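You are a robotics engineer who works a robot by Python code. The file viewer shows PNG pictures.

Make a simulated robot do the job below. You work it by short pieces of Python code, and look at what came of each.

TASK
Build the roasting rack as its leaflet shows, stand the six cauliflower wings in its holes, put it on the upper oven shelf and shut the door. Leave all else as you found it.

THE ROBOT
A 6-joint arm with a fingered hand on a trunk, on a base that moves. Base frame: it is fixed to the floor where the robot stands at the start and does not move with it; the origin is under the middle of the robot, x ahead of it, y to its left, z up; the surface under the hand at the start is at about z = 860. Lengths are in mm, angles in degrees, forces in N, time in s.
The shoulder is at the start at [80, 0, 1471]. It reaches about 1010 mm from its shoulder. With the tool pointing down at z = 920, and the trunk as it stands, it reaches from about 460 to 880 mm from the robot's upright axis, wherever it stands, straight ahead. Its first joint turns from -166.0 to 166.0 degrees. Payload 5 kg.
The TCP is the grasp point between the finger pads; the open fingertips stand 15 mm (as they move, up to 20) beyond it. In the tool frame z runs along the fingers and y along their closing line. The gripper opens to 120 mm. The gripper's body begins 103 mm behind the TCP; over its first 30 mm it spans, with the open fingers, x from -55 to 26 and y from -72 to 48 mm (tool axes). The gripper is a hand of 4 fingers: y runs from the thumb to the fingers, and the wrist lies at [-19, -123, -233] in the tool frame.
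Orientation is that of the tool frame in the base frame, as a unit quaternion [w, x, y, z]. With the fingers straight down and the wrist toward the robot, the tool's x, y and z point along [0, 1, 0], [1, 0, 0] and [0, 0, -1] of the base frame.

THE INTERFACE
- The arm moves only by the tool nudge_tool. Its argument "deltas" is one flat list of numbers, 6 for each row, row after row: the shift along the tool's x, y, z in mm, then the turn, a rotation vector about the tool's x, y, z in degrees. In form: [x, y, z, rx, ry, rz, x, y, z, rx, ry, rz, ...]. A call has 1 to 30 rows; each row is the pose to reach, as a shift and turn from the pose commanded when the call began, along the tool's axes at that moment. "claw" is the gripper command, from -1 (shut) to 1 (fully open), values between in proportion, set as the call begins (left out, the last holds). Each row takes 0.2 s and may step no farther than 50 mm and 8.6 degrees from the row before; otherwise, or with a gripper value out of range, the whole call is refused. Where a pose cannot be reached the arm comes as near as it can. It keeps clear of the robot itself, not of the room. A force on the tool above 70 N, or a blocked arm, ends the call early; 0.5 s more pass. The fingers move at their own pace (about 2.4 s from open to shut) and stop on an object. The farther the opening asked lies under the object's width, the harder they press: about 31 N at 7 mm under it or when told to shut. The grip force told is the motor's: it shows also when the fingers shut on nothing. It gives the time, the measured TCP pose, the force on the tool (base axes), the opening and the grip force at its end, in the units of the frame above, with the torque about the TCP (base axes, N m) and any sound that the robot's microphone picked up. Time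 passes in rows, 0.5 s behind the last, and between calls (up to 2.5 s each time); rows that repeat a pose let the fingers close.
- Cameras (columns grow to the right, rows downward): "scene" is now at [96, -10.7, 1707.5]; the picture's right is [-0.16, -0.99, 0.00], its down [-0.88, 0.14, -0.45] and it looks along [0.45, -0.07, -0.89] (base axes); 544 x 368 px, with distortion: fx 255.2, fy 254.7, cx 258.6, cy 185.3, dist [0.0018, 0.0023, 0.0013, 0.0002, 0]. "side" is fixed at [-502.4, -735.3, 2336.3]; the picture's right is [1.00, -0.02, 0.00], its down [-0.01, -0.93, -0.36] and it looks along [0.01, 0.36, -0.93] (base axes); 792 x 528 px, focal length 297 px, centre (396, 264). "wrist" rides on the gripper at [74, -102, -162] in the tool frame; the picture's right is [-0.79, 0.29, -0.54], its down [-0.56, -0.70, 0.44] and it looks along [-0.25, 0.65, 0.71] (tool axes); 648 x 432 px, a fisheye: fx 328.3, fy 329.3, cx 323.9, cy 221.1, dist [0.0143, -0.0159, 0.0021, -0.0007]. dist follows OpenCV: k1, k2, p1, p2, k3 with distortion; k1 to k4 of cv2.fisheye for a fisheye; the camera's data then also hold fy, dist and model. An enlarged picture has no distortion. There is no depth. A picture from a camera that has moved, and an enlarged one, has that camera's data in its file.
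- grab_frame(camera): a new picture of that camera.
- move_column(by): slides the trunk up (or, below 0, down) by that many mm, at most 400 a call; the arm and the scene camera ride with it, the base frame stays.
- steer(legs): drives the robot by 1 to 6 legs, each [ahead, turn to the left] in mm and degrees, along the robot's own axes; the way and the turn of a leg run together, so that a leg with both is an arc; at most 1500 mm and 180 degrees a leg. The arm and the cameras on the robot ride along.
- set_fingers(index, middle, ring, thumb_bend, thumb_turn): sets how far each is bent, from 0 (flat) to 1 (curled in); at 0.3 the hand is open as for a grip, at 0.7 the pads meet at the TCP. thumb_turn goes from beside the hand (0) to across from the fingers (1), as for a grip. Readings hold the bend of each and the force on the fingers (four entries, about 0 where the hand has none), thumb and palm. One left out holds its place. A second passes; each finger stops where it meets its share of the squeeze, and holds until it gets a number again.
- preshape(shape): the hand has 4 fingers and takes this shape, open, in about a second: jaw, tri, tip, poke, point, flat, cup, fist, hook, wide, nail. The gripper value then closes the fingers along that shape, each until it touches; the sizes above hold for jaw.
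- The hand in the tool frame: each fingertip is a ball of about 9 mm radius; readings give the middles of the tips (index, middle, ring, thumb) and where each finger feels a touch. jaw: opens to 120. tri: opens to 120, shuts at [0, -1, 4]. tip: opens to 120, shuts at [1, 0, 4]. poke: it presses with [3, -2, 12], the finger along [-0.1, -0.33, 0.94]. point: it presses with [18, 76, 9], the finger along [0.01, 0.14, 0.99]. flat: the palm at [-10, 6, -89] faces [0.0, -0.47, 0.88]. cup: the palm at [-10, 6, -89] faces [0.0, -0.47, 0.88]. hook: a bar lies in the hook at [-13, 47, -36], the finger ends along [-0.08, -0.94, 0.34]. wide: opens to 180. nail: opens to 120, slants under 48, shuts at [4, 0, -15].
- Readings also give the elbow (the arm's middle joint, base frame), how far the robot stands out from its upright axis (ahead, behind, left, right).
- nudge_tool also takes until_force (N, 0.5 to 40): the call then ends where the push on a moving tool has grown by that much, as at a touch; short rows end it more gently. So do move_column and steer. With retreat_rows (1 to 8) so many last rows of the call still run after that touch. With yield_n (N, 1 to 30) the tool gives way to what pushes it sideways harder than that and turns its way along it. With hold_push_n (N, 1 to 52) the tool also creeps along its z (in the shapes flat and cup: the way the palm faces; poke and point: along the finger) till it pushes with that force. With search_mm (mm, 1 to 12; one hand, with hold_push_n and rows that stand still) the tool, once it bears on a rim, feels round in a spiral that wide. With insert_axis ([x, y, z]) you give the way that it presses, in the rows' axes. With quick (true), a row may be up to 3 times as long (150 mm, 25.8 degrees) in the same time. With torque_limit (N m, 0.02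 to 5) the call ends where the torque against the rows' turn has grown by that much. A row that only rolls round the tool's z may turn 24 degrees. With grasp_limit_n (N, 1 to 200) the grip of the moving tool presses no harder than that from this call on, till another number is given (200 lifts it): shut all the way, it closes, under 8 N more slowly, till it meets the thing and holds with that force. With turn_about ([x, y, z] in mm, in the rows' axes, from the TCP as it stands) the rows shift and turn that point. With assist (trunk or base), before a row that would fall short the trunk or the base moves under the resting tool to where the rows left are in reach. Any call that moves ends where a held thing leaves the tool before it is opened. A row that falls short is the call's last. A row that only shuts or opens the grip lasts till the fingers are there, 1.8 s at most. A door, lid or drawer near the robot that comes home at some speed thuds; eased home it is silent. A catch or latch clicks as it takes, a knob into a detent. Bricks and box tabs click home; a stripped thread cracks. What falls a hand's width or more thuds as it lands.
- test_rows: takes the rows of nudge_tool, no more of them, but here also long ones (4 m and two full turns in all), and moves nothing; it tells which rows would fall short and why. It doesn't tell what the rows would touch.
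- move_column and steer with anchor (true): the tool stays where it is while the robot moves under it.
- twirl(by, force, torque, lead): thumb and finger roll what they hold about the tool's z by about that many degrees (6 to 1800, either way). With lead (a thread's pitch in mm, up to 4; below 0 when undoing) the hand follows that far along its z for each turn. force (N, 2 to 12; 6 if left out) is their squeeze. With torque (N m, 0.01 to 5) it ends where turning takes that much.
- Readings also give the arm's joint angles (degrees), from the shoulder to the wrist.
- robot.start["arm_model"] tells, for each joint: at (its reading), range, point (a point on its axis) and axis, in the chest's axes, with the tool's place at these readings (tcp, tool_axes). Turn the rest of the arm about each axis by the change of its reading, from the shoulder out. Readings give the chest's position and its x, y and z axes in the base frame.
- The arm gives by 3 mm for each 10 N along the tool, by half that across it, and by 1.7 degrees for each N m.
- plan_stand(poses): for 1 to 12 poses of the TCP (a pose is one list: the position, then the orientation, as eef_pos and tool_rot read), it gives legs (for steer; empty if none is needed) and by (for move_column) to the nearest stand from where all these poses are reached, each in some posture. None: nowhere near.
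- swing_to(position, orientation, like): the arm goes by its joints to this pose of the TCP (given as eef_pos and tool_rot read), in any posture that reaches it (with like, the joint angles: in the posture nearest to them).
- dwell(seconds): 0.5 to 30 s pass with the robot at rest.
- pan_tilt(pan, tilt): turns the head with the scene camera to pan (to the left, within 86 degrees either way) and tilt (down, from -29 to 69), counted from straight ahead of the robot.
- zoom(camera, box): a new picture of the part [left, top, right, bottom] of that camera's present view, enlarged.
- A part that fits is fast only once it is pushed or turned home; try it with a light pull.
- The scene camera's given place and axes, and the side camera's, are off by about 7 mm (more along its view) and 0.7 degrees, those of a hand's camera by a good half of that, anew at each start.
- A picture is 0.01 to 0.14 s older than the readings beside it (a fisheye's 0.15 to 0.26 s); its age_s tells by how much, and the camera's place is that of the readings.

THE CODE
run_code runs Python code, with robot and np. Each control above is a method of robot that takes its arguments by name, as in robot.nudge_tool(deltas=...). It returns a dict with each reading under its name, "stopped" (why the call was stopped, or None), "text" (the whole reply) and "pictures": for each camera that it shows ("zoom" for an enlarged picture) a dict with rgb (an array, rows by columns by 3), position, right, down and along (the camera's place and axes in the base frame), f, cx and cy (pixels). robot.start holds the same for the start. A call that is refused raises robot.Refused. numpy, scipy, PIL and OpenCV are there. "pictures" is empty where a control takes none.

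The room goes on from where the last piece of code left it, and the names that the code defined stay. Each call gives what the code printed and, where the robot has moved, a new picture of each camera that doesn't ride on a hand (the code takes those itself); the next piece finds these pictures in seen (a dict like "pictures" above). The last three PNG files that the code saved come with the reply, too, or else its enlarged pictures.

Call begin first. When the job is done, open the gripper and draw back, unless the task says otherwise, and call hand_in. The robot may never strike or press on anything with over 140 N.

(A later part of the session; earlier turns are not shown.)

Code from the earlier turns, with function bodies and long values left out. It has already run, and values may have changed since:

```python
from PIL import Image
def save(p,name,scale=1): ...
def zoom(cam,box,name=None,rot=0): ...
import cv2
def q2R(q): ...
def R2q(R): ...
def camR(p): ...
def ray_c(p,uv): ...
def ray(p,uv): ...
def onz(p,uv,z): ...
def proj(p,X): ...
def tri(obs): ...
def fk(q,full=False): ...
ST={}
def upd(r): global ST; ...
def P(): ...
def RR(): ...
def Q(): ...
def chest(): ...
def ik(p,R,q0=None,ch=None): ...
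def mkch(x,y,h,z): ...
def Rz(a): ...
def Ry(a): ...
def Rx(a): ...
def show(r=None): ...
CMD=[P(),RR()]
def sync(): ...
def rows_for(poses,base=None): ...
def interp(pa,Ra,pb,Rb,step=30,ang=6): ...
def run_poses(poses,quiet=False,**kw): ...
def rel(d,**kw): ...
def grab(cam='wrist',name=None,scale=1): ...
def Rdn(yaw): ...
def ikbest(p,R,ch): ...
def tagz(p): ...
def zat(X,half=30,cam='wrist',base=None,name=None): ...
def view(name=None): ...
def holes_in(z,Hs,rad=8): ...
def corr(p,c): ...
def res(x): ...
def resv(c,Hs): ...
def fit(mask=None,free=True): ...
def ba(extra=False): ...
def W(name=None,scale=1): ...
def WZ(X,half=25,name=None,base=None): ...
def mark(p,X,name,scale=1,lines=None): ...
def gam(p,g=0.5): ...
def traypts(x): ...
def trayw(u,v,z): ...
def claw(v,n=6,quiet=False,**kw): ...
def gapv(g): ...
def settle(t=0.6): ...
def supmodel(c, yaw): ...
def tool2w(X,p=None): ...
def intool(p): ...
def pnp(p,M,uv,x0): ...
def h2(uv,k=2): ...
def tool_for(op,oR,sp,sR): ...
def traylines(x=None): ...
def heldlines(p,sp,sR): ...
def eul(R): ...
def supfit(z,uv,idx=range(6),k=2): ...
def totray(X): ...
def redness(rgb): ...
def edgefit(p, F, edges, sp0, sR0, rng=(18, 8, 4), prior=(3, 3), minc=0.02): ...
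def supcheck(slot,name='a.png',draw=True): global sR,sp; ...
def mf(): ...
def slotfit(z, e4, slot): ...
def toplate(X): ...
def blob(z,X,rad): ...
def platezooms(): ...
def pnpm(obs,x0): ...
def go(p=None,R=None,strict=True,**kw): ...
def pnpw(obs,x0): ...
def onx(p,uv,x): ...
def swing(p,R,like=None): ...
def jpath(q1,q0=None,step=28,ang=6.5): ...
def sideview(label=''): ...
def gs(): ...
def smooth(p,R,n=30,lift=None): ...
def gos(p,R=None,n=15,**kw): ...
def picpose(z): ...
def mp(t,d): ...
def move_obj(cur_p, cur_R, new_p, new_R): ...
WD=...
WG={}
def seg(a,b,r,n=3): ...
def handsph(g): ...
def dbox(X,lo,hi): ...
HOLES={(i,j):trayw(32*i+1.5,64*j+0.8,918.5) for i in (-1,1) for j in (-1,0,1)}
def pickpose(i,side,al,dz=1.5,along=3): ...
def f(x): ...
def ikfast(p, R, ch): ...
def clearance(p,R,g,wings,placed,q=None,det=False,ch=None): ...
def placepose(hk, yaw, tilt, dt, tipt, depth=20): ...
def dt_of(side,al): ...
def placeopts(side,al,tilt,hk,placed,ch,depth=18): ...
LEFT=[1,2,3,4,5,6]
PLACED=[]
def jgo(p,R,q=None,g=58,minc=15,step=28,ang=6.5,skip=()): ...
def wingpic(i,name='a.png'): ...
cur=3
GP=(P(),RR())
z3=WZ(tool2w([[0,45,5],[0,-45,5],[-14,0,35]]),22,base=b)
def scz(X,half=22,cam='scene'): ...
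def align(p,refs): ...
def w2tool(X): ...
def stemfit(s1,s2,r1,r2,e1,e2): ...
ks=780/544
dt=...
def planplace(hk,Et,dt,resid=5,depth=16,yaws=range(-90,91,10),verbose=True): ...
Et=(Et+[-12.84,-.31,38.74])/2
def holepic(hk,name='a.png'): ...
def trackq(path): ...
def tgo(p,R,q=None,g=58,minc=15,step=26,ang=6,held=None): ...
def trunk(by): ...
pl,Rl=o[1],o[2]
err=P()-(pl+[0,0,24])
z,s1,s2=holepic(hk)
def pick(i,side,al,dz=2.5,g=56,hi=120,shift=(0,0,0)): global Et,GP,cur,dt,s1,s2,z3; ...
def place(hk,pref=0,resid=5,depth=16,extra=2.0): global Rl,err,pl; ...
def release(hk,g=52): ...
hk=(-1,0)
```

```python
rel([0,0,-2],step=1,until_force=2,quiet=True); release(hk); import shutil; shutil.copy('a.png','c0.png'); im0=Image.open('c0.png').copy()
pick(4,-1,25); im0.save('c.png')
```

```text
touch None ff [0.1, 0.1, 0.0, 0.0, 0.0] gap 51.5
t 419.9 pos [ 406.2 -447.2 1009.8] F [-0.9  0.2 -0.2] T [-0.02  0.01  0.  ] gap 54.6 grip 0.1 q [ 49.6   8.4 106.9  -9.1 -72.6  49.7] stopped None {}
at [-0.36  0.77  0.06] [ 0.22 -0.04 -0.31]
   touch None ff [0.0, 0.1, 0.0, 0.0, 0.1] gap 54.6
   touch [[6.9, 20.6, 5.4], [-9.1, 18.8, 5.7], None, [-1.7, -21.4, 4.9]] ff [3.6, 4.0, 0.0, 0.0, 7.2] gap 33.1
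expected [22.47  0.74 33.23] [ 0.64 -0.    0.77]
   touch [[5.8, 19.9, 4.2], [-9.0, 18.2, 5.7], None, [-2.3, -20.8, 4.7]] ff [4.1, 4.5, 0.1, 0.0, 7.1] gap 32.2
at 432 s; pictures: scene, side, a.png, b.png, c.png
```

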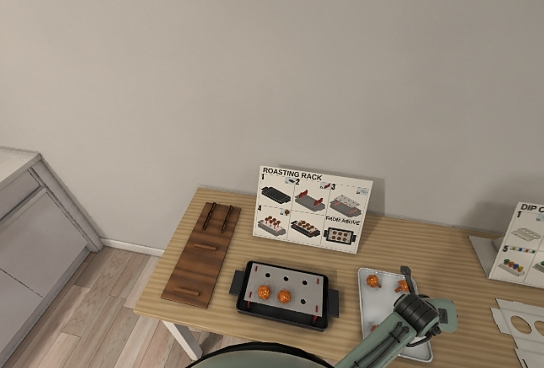

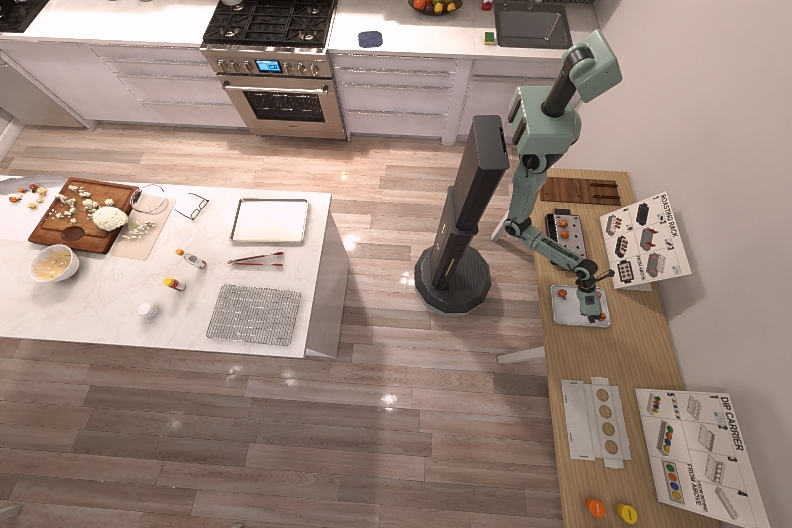

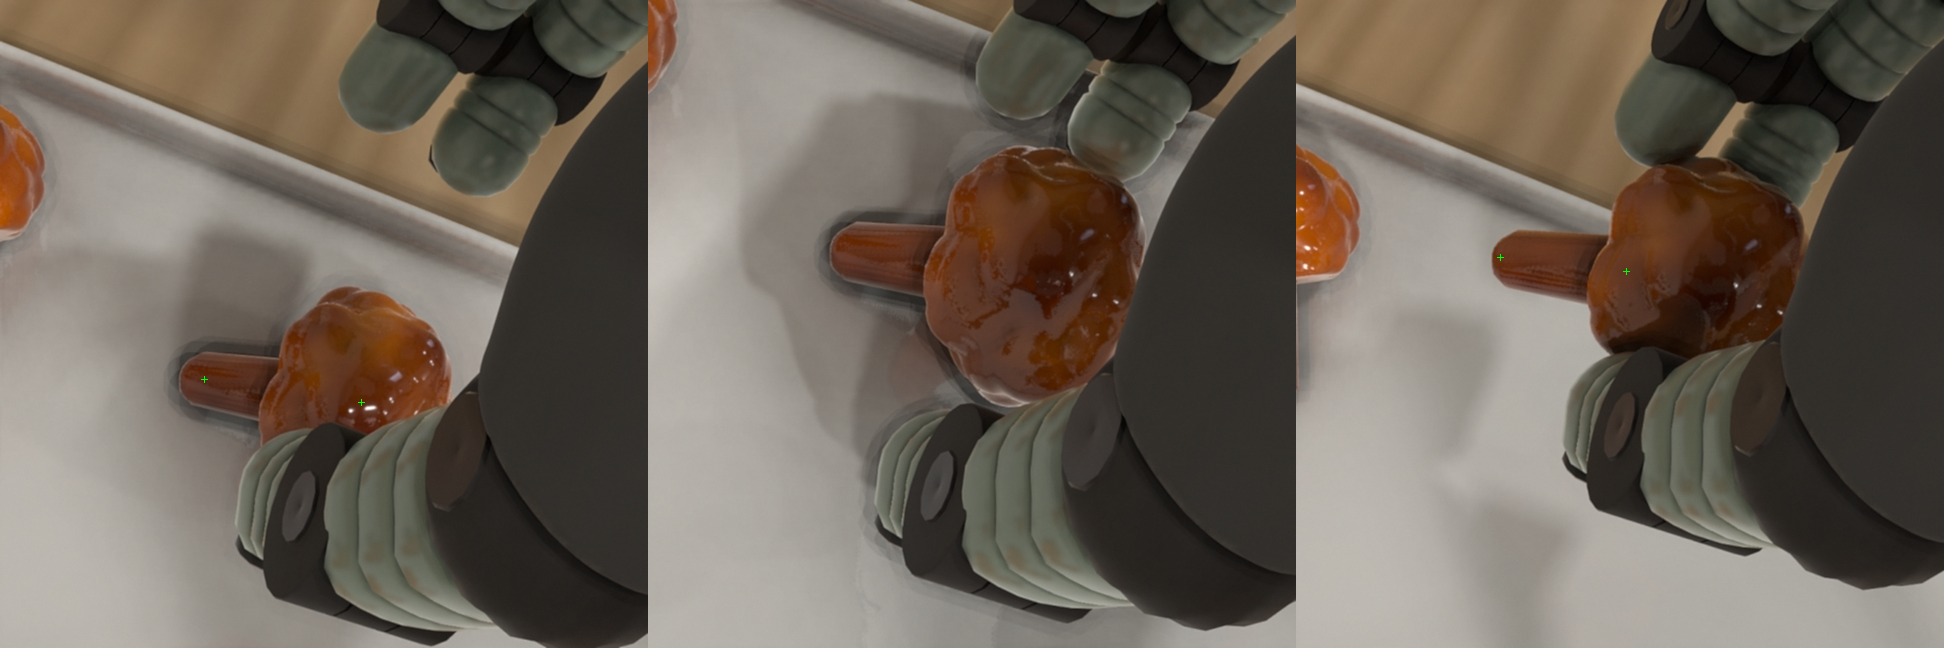

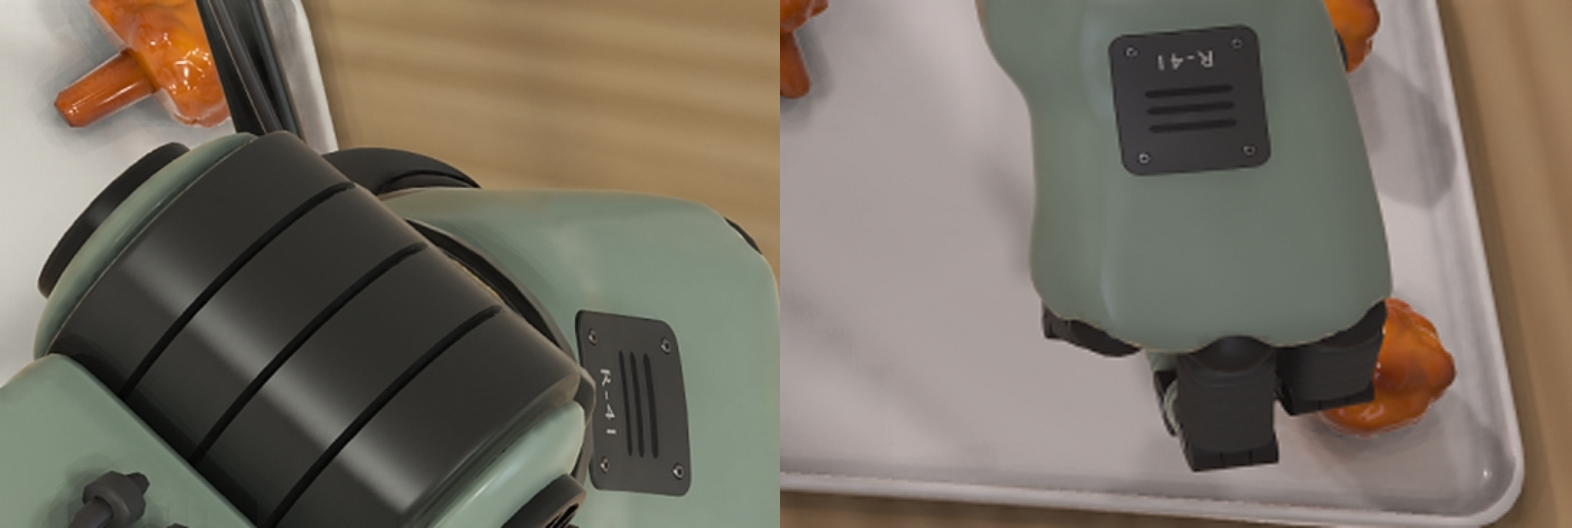

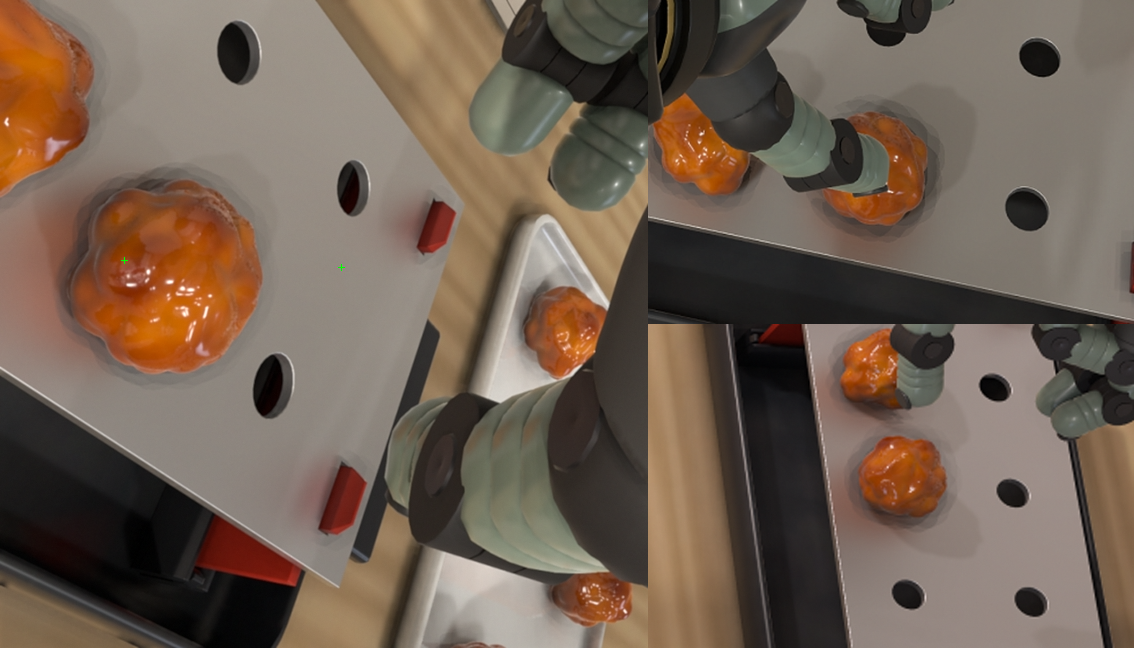

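```python
Et=Et+[-1,0,0]
hk=(-1,-1); place(hk,-10,resid=7,depth=15)
```

```text
[(-50, 4, 10), (-40, 4, 17), (-30, 4, 24), (-20, 4, 31), (70, 3, -5), (80, 3, -3), (90, 4, 0)]
yaw -20 4.109657816277377 30.559080710562654
t 436.3 pos [ 389.9  -97.  1021.5] F [-0.7  0.5 -0.4] T [ 0.02  0.   -0.03] gap 32.5 grip 7.8 q [ -9.7  -7.9 127.5 -43.3 -93.6   5.1] stopped None {}
   touch [[5.6, 20.3, 6.1], [-9.4, 18.2, 6.0], None, [-0.9, -21.6, 4.7]] ff [3.9, 4.6, 0.0, 0.0, 7.2] gap 32.4
at [-0.28 -0.64 -1.66] [0.17 0.36 0.89]
   touch [[8.0, 20.9, 6.5], [-9.3, 19.3, 6.0], None, [-0.5, -20.6, 5.3]] ff [5.0, 4.5, 0.0, 0.0, 7.4] gap 32.4
at 443 s; pictures: scene, side, b.png, c.png
```

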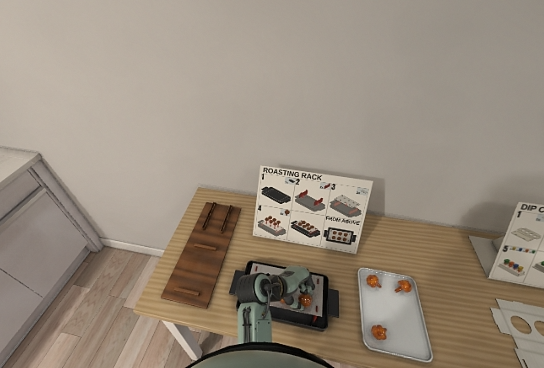

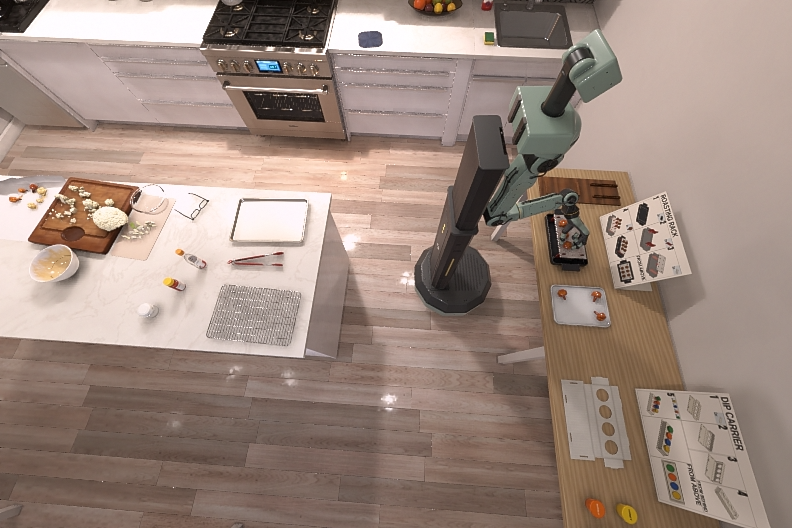

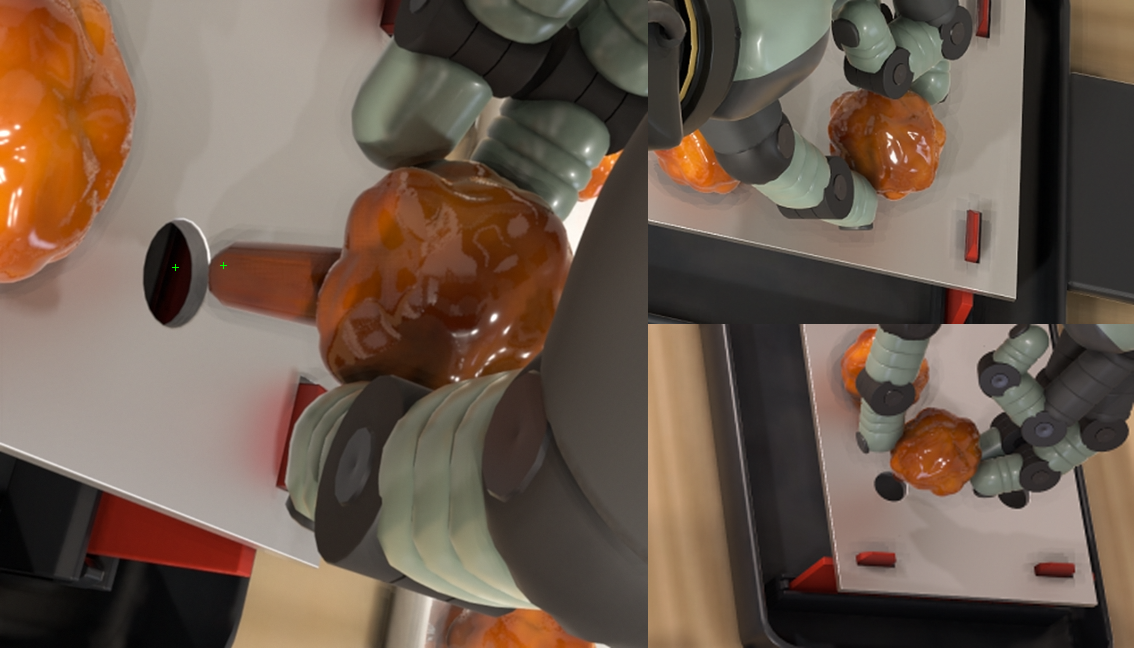

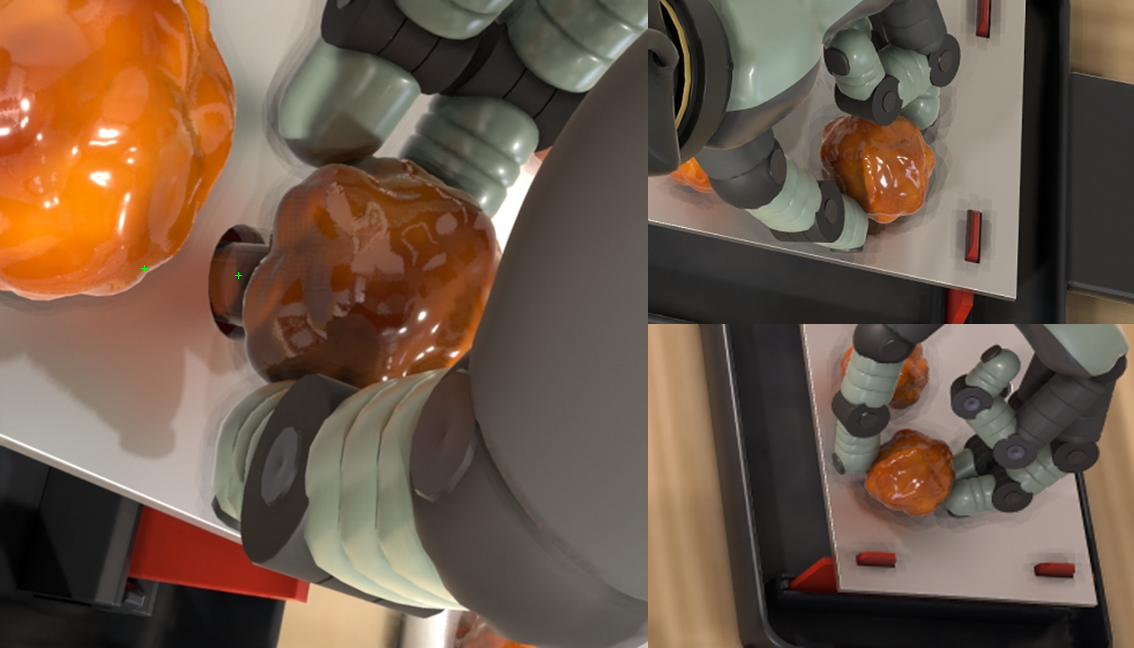

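```python
release(hk); im0=Image.open('a.png').copy()
pick(5,1,38,dz=3.5); im0.save('c.png')
```

```text
touch None ff [0.0, 0.0, 0.0, 0.0, 0.0] gap 52.6
t 451.4 pos [ 338.1 -342.3 1010. ] F [-0.3 -0.5 -0.2] T [ 0.   -0.01 -0.02] gap 55.1 grip 0.0 q [  63.7   -4.2  120.3   40.5  -83.3 -101.2] stopped None {}
at [-1.65 -1.09  0.76] [-0.18  0.18 -0.07]
   touch None ff [0.1, 0.0, 0.1, 0.1, 0.0] gap 55.1
   touch [[8.5, 19.2, 3.4], [-9.5, 18.7, 2.3], None, [-0.6, -20.5, 6.1]] ff [3.8, 1.2, 0.0, 0.0, 4.6] gap 36.8
expected [-14.24   2.09  38.49] [-0.46  0.    0.89]
   touch [[7.9, 21.1, 5.6], [-9.8, 18.4, 2.4], None, [-0.1, -20.0, 5.7]] ff [4.0, 0.9, 0.0, 0.0, 4.4] gap 36.8
at 463 s; pictures: scene, side, a.png, b.png, c.png
```

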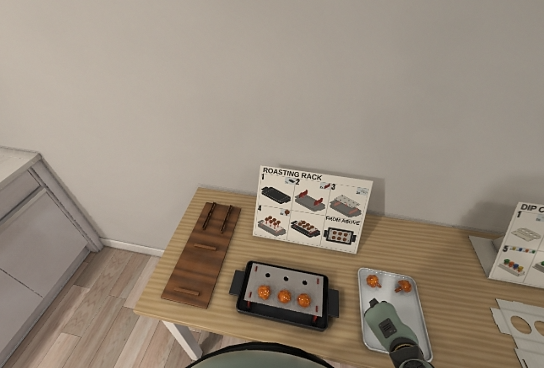

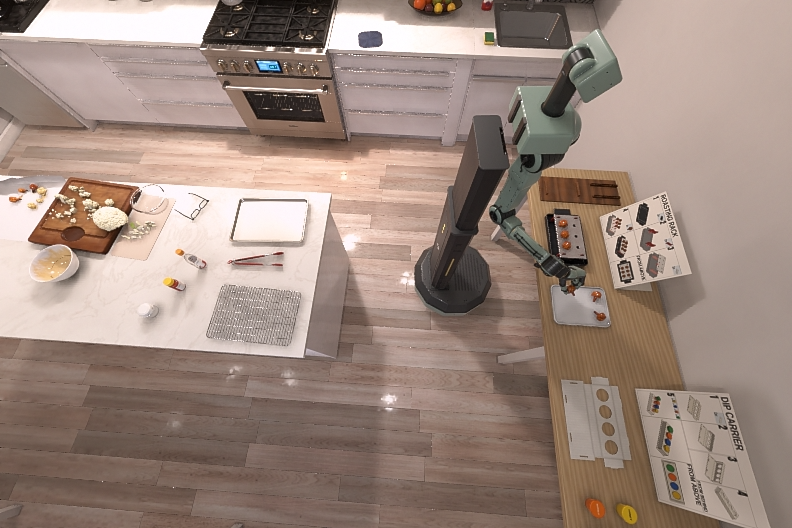

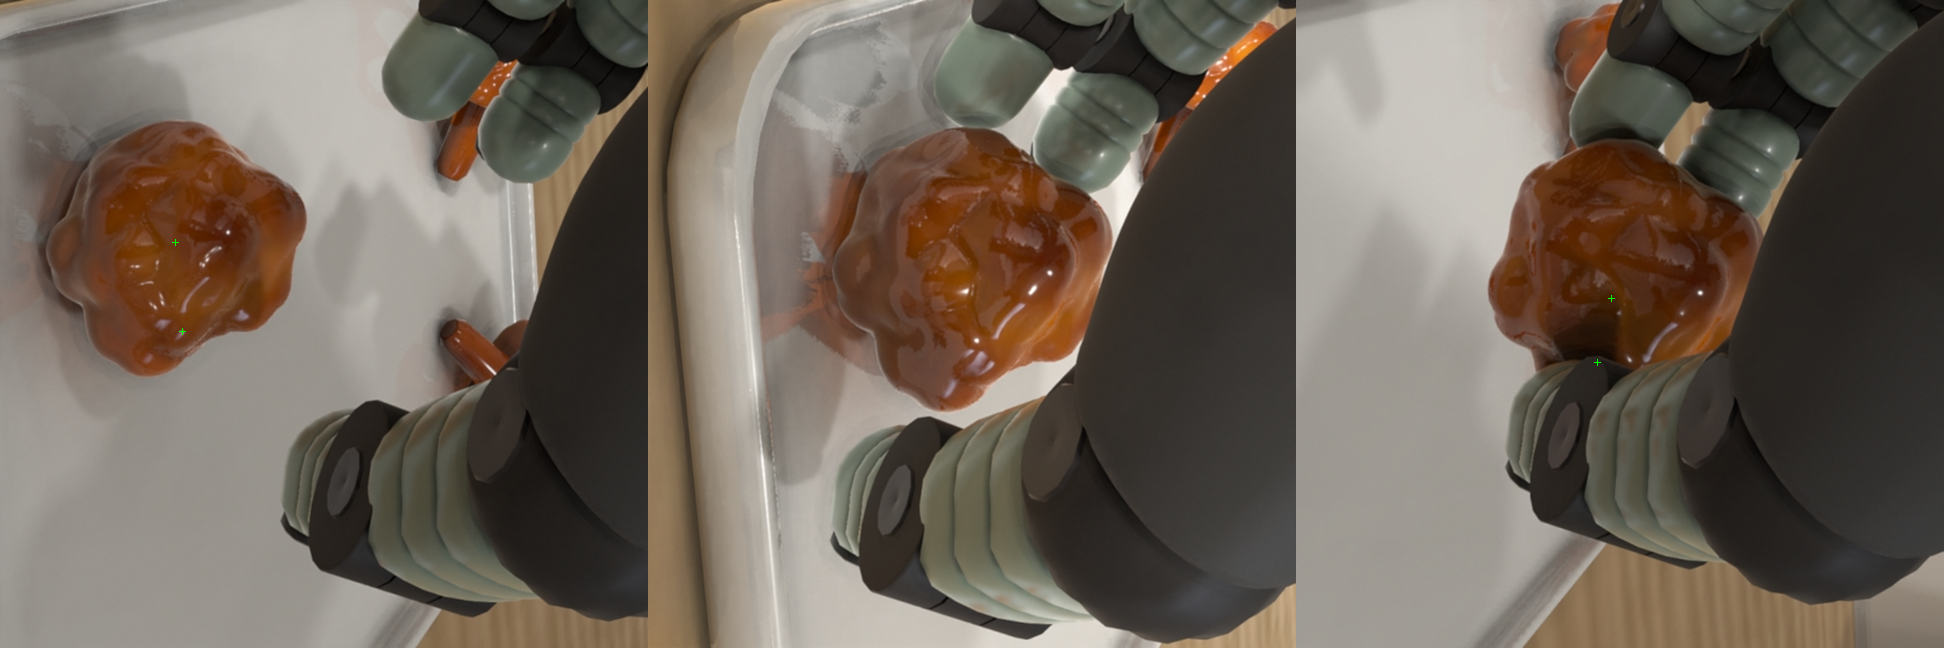

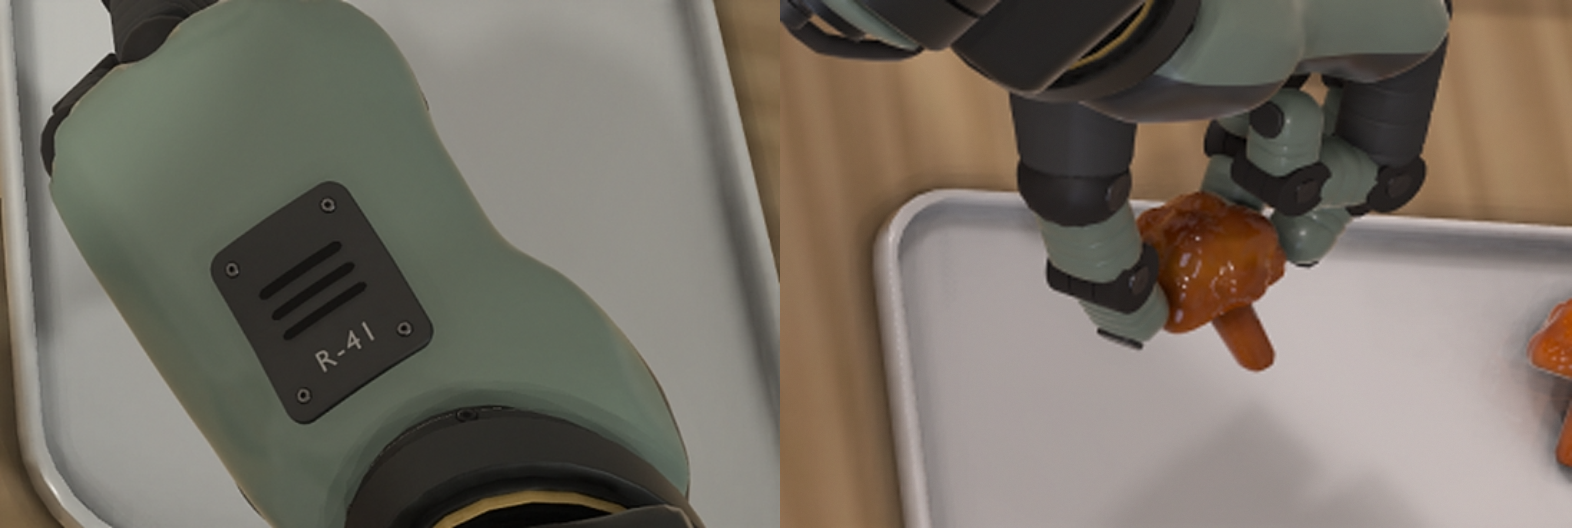

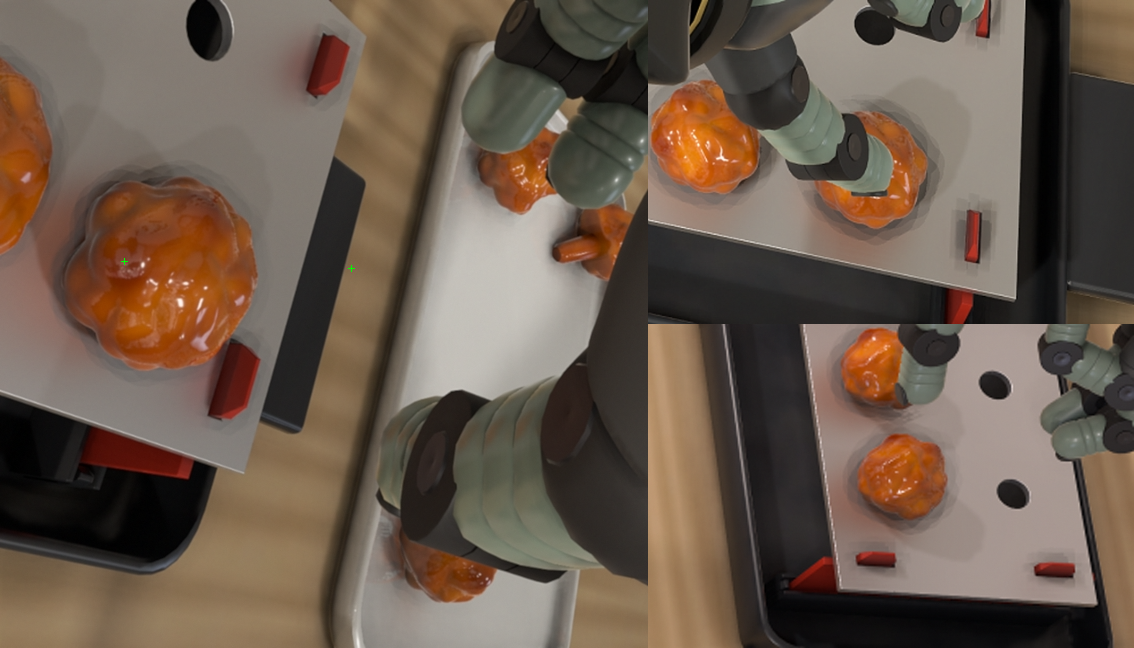

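```python
ft=np.array(ST['fingertips'])
a_=align(s2,[(tool2w(ft[3]),(351,310)),(tool2w(ft[1]),(528,236))])
print(proj(a_,tool2w([Et,Et-dt*25])), a_['f']/np.linalg.norm(P()-a_['position']))
r_=ray(a_,(479,364))[0]; v=tool2w(Et)-a_['position']; X=a_['position']+r_*(v@r_); print(w2tool(X),Et)
```

```text
align [-0.06  0.27  0.04] [array([ 5.1, -0.2]), array([-5.3,  0.2])]
[[474.94 367.37]
 [439.06 296.44]] 2.8674236255641046
[-14.6    3.33  37.73] [-14.24   2.09  38.49]
at 463 s; pictures: none, as the robot has not moved
```

```python
Et=(Et+w2tool(X))/2
hk=(1,1); place(hk,30,resid=5,depth=15)
```

```text
[(-90, 4, 8), (-80, 7, 9), (-70, 7, 12), (-60, 7, 17), (-50, 7, 13), (-40, 7, 7), (-30, 7, 2), (-20, 7, -2), (-10, 7, -4), (0, 7, -4), (10, 7, -1), (20, 7, 3), (30, 7, 9), (40, 7, 15), (50, 7, 21)]
yaw 30 6.62495848777553 8.690349560463083
t 467.7 pos [ 463.1   16.7 1020.1] F [ 0.9 -0.5 -0.4] T [-0.01  0.02 -0.02] gap 34.1 grip 5.0 q [  19.3    8.4  109.8   41.9 -102.3  -26.5] stopped None {}
   touch [[8.5, 19.5, 5.4], [-9.9, 19.0, 3.1], None, [-0.9, -20.0, 7.4]] ff [3.8, 1.2, 0.0, 0.0, 4.0] gap 34.1
at [-0.52  0.23 -1.63] [-0.16 -0.17 -0.05]
   touch [[7.7, 20.9, 4.2], [-9.0, 19.6, 3.2], None, [-0.4, -19.9, 6.4]] ff [3.5, 1.2, 0.1, 0.0, 4.0] gap 33.8
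at 474 s; pictures: scene, side, b.png, c.png
```

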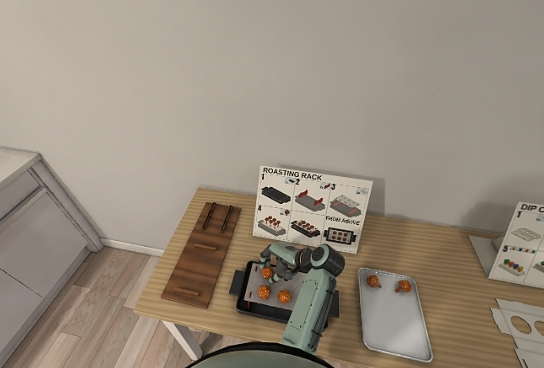

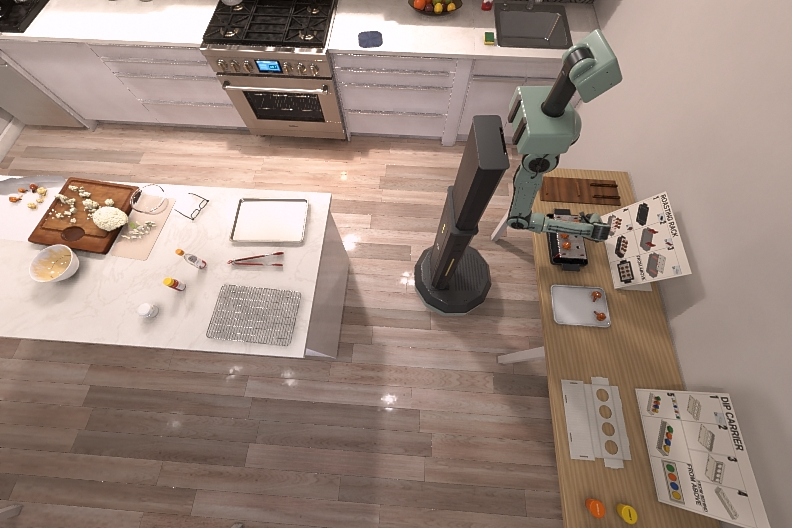

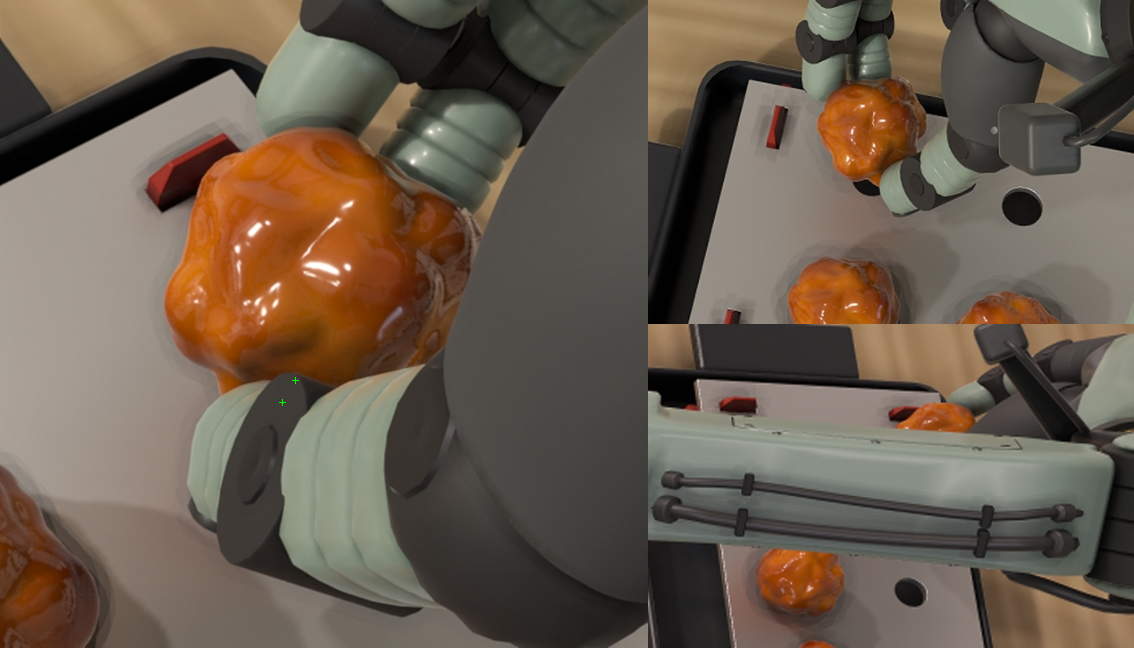

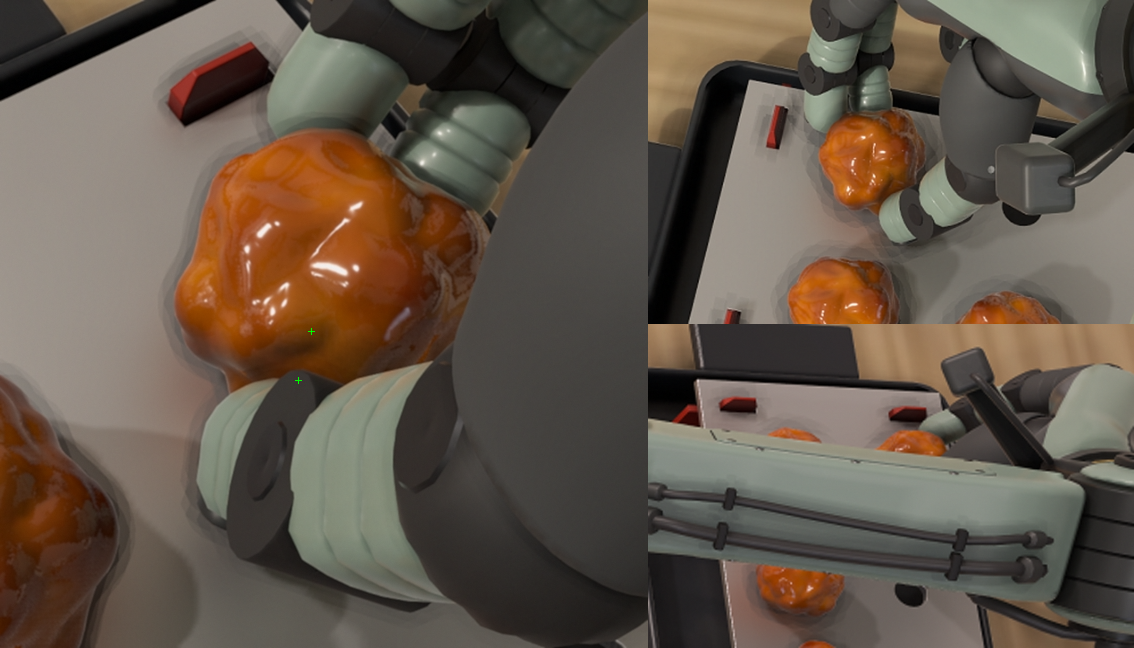

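```python
release(hk); im0=Image.open('a.png').copy()
for i in (1,2):
    v=WD[i]; print([onz(p,h2(a_,1.5),883) for p,a_,b_,c_ in v],[onz(p,h2(b_,1.5),869) for p,a_,b_,c_ in v])
H=np.array([507.4,-352.5,883]); T=np.array([496.2,-383,869.5]); WG[1]=dict(H=H,T=T,d=(T-H)/np.linalg.norm(T-H))
pick(1,1,38,dz=4,g=54); im0.save('c.png')
```

```text
touch None ff [0.0, 0.0, 0.0, 0.1, 0.1] gap 50.6
[array([ 506.61, -352.91,  883.  ]), array([ 507.28, -351.48,  883.  ]), array([ 508.34, -352.97,  883.  ])] [array([ 496.17, -382.72,  869.  ]), array([ 496.18, -381.8 ,  869.  ]), array([ 495.77, -383.26,  869.  ])]
[array([ 503.28, -465.51,  883.  ]), array([ 502.27, -463.78,  883.  ]), array([ 505.31, -464.82,  883.  ])] [array([ 486.89, -435.88,  869.  ]), array([ 487.26, -437.1 ,  869.  ]), array([ 487.38, -436.31,  869.  ])]
t 483.0 pos [ 507.9 -353.9 1009.5] F [ 0.8  0.3 -0.3] T [-0.03 -0.01 -0.02] gap 52.4 grip 0.0 q [ 24.6  13.1  99.3 -28.5 -69.4 -18.2] stopped None {}
at [-0.48 -0.23  2.09] [-0.25  0.42 -0.26]
   touch None ff [0.1, 0.0, 0.1, 0.0, 0.1] gap 52.4
   touch [[9.5, 19.8, 4.7], [-6.4, 17.1, 3.2], None, [0.4, -19.1, 7.2]] ff [4.0, 1.1, 0.0, 0.0, 4.6] gap 33.8
expected [-12.64   0.82  39.44] [-0.49 -0.    0.87]
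   touch [[10.1, 19.9, 4.4], [-7.4, 17.3, 2.8], None, [0.2, -18.9, 6.6]] ff [3.8, 0.9, 0.0, 0.1, 4.1] gap 33.6
at 495 s; pictures: scene, side, a.png, b.png, c.png
```

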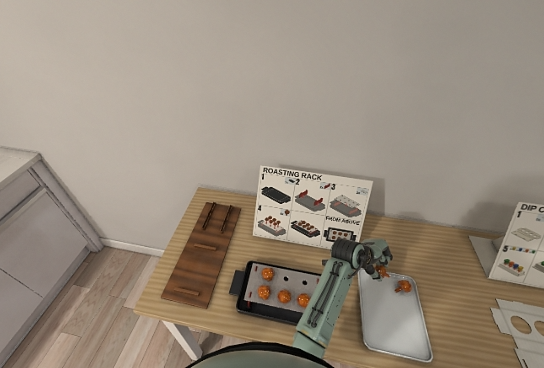

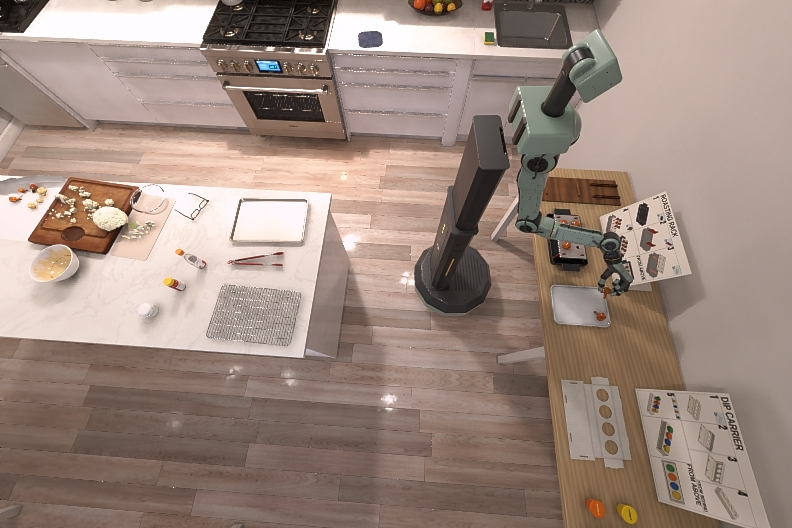

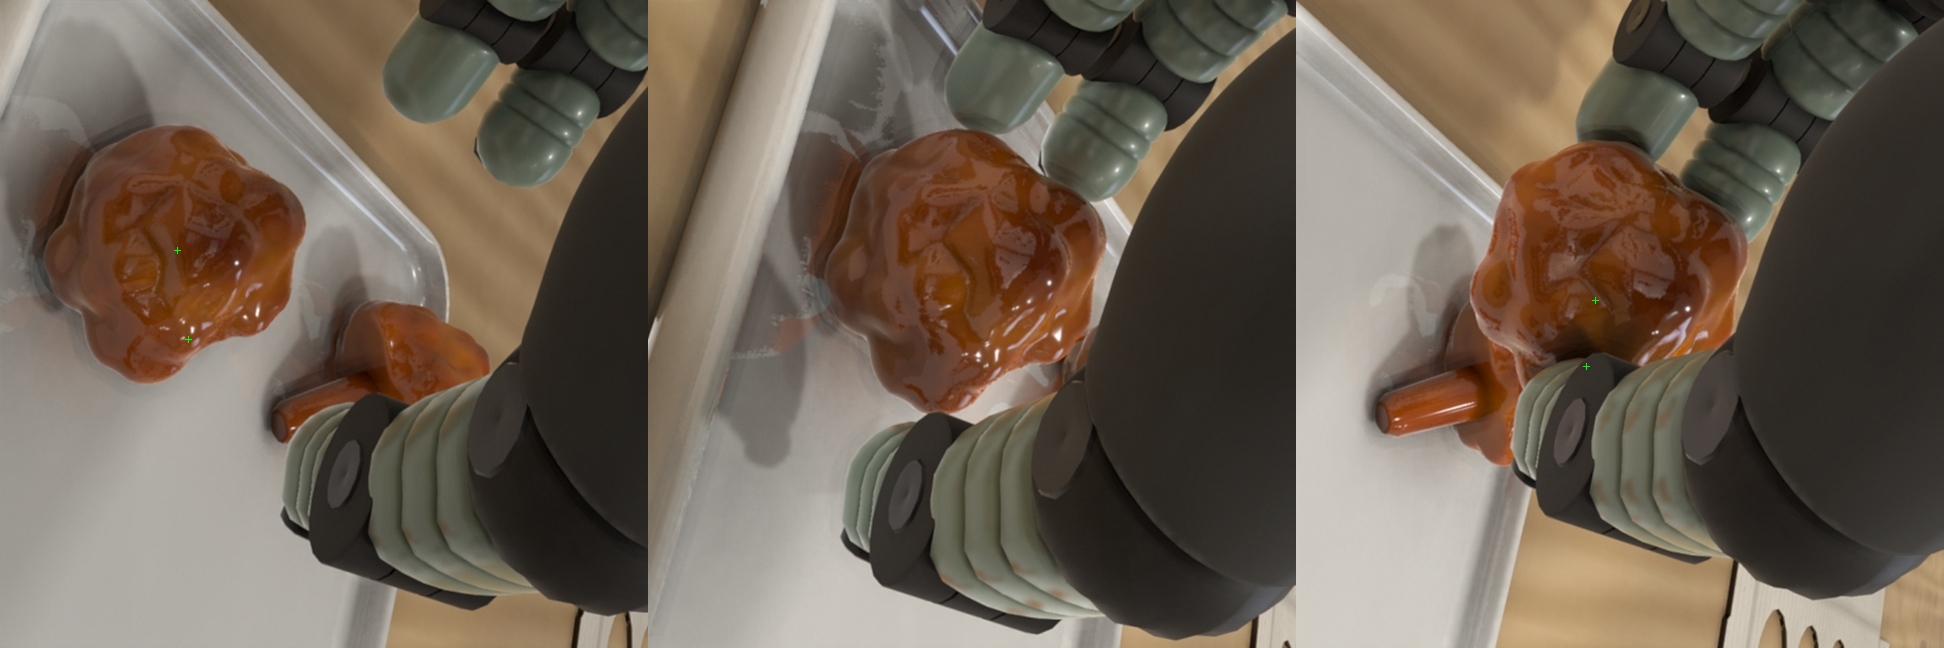

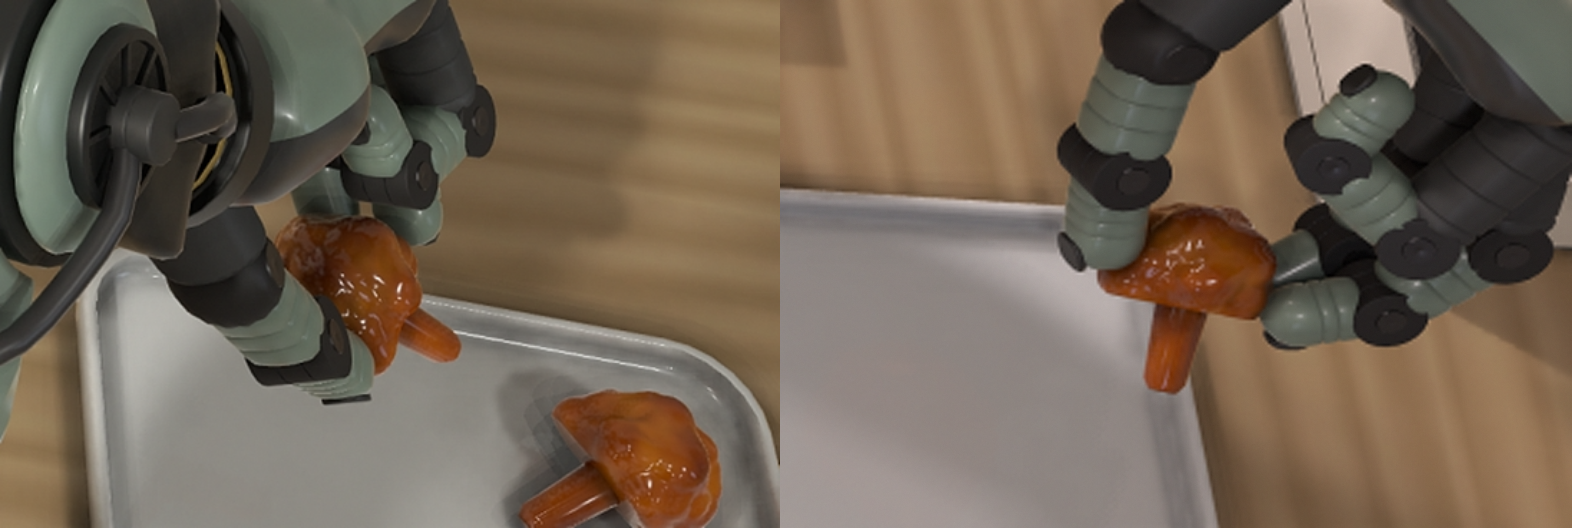

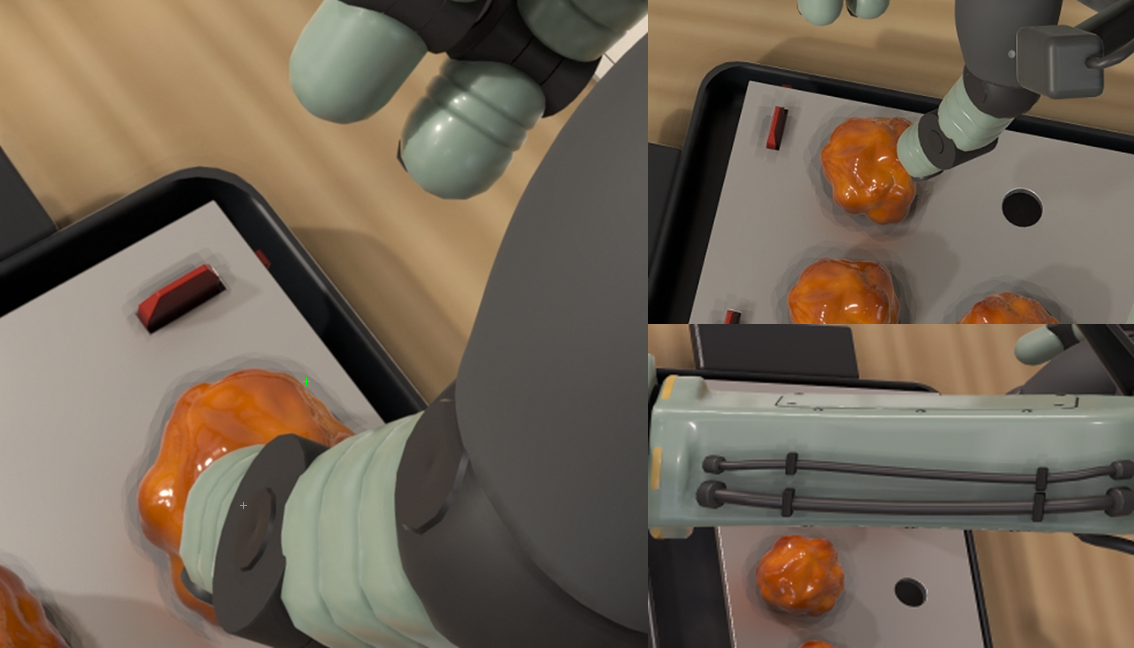

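```python
E2,d2=stemfit(s1,s2,[(3,h2((341,368),ks)),(1,h2((411,217),ks))],[(3,(333,240)),(1,(511,313))],[h2((453,348),ks),h2((408,328),ks)],[(385,389),(399,310)])
print(Et,dt)
```

```text
align [-0.52 -0.24 -0.18] [array([-1.3,  1.8]), array([ 1.3, -1.8])]
  align [-0.04  0.25  0.04] [array([-8., -3.]), array([8.4, 3.2])]
end [-11.72   6.36  39.42] [0.7, 0.7] dir [-0.89 -0.2   0.4 ] cond 0.1
[-12.64   0.82  39.44] [-0.49 -0.    0.87]
at 495 s; pictures: none, as the robot has not moved
```

```python
c1=scz(trayw(32,-32,918),22); c2=scz(trayw(32,-60,918),15,'side')
im1=mark(c1,np.array([HOLES[(1,0)],HOLES[(1,-1)]]),None); im2=mark(c2,np.array([HOLES[(1,0)],HOLES[(1,-1)],trayw(46,-108,928),trayw(-46,-108,928)]),None)
save(np.hstack([cv2.resize(im1,(780,528)),im2]),'a.png')
w=WG[2]
im1=mark(s1,np.vstack([tool2w([Et,Et-dt*25]),tool2w(ST['fingertips']),w['T']+4*w['d']]),None); im2=mark(s2,np.vstack([tool2w([Et,Et-dt*25]),tool2w(ST['fingertips'])]),None)
save(np.hstack([cv2.resize(im1,(780,528)),im2]),'b.png')
```

```text
at 495 s; pictures: a.png, b.png
```

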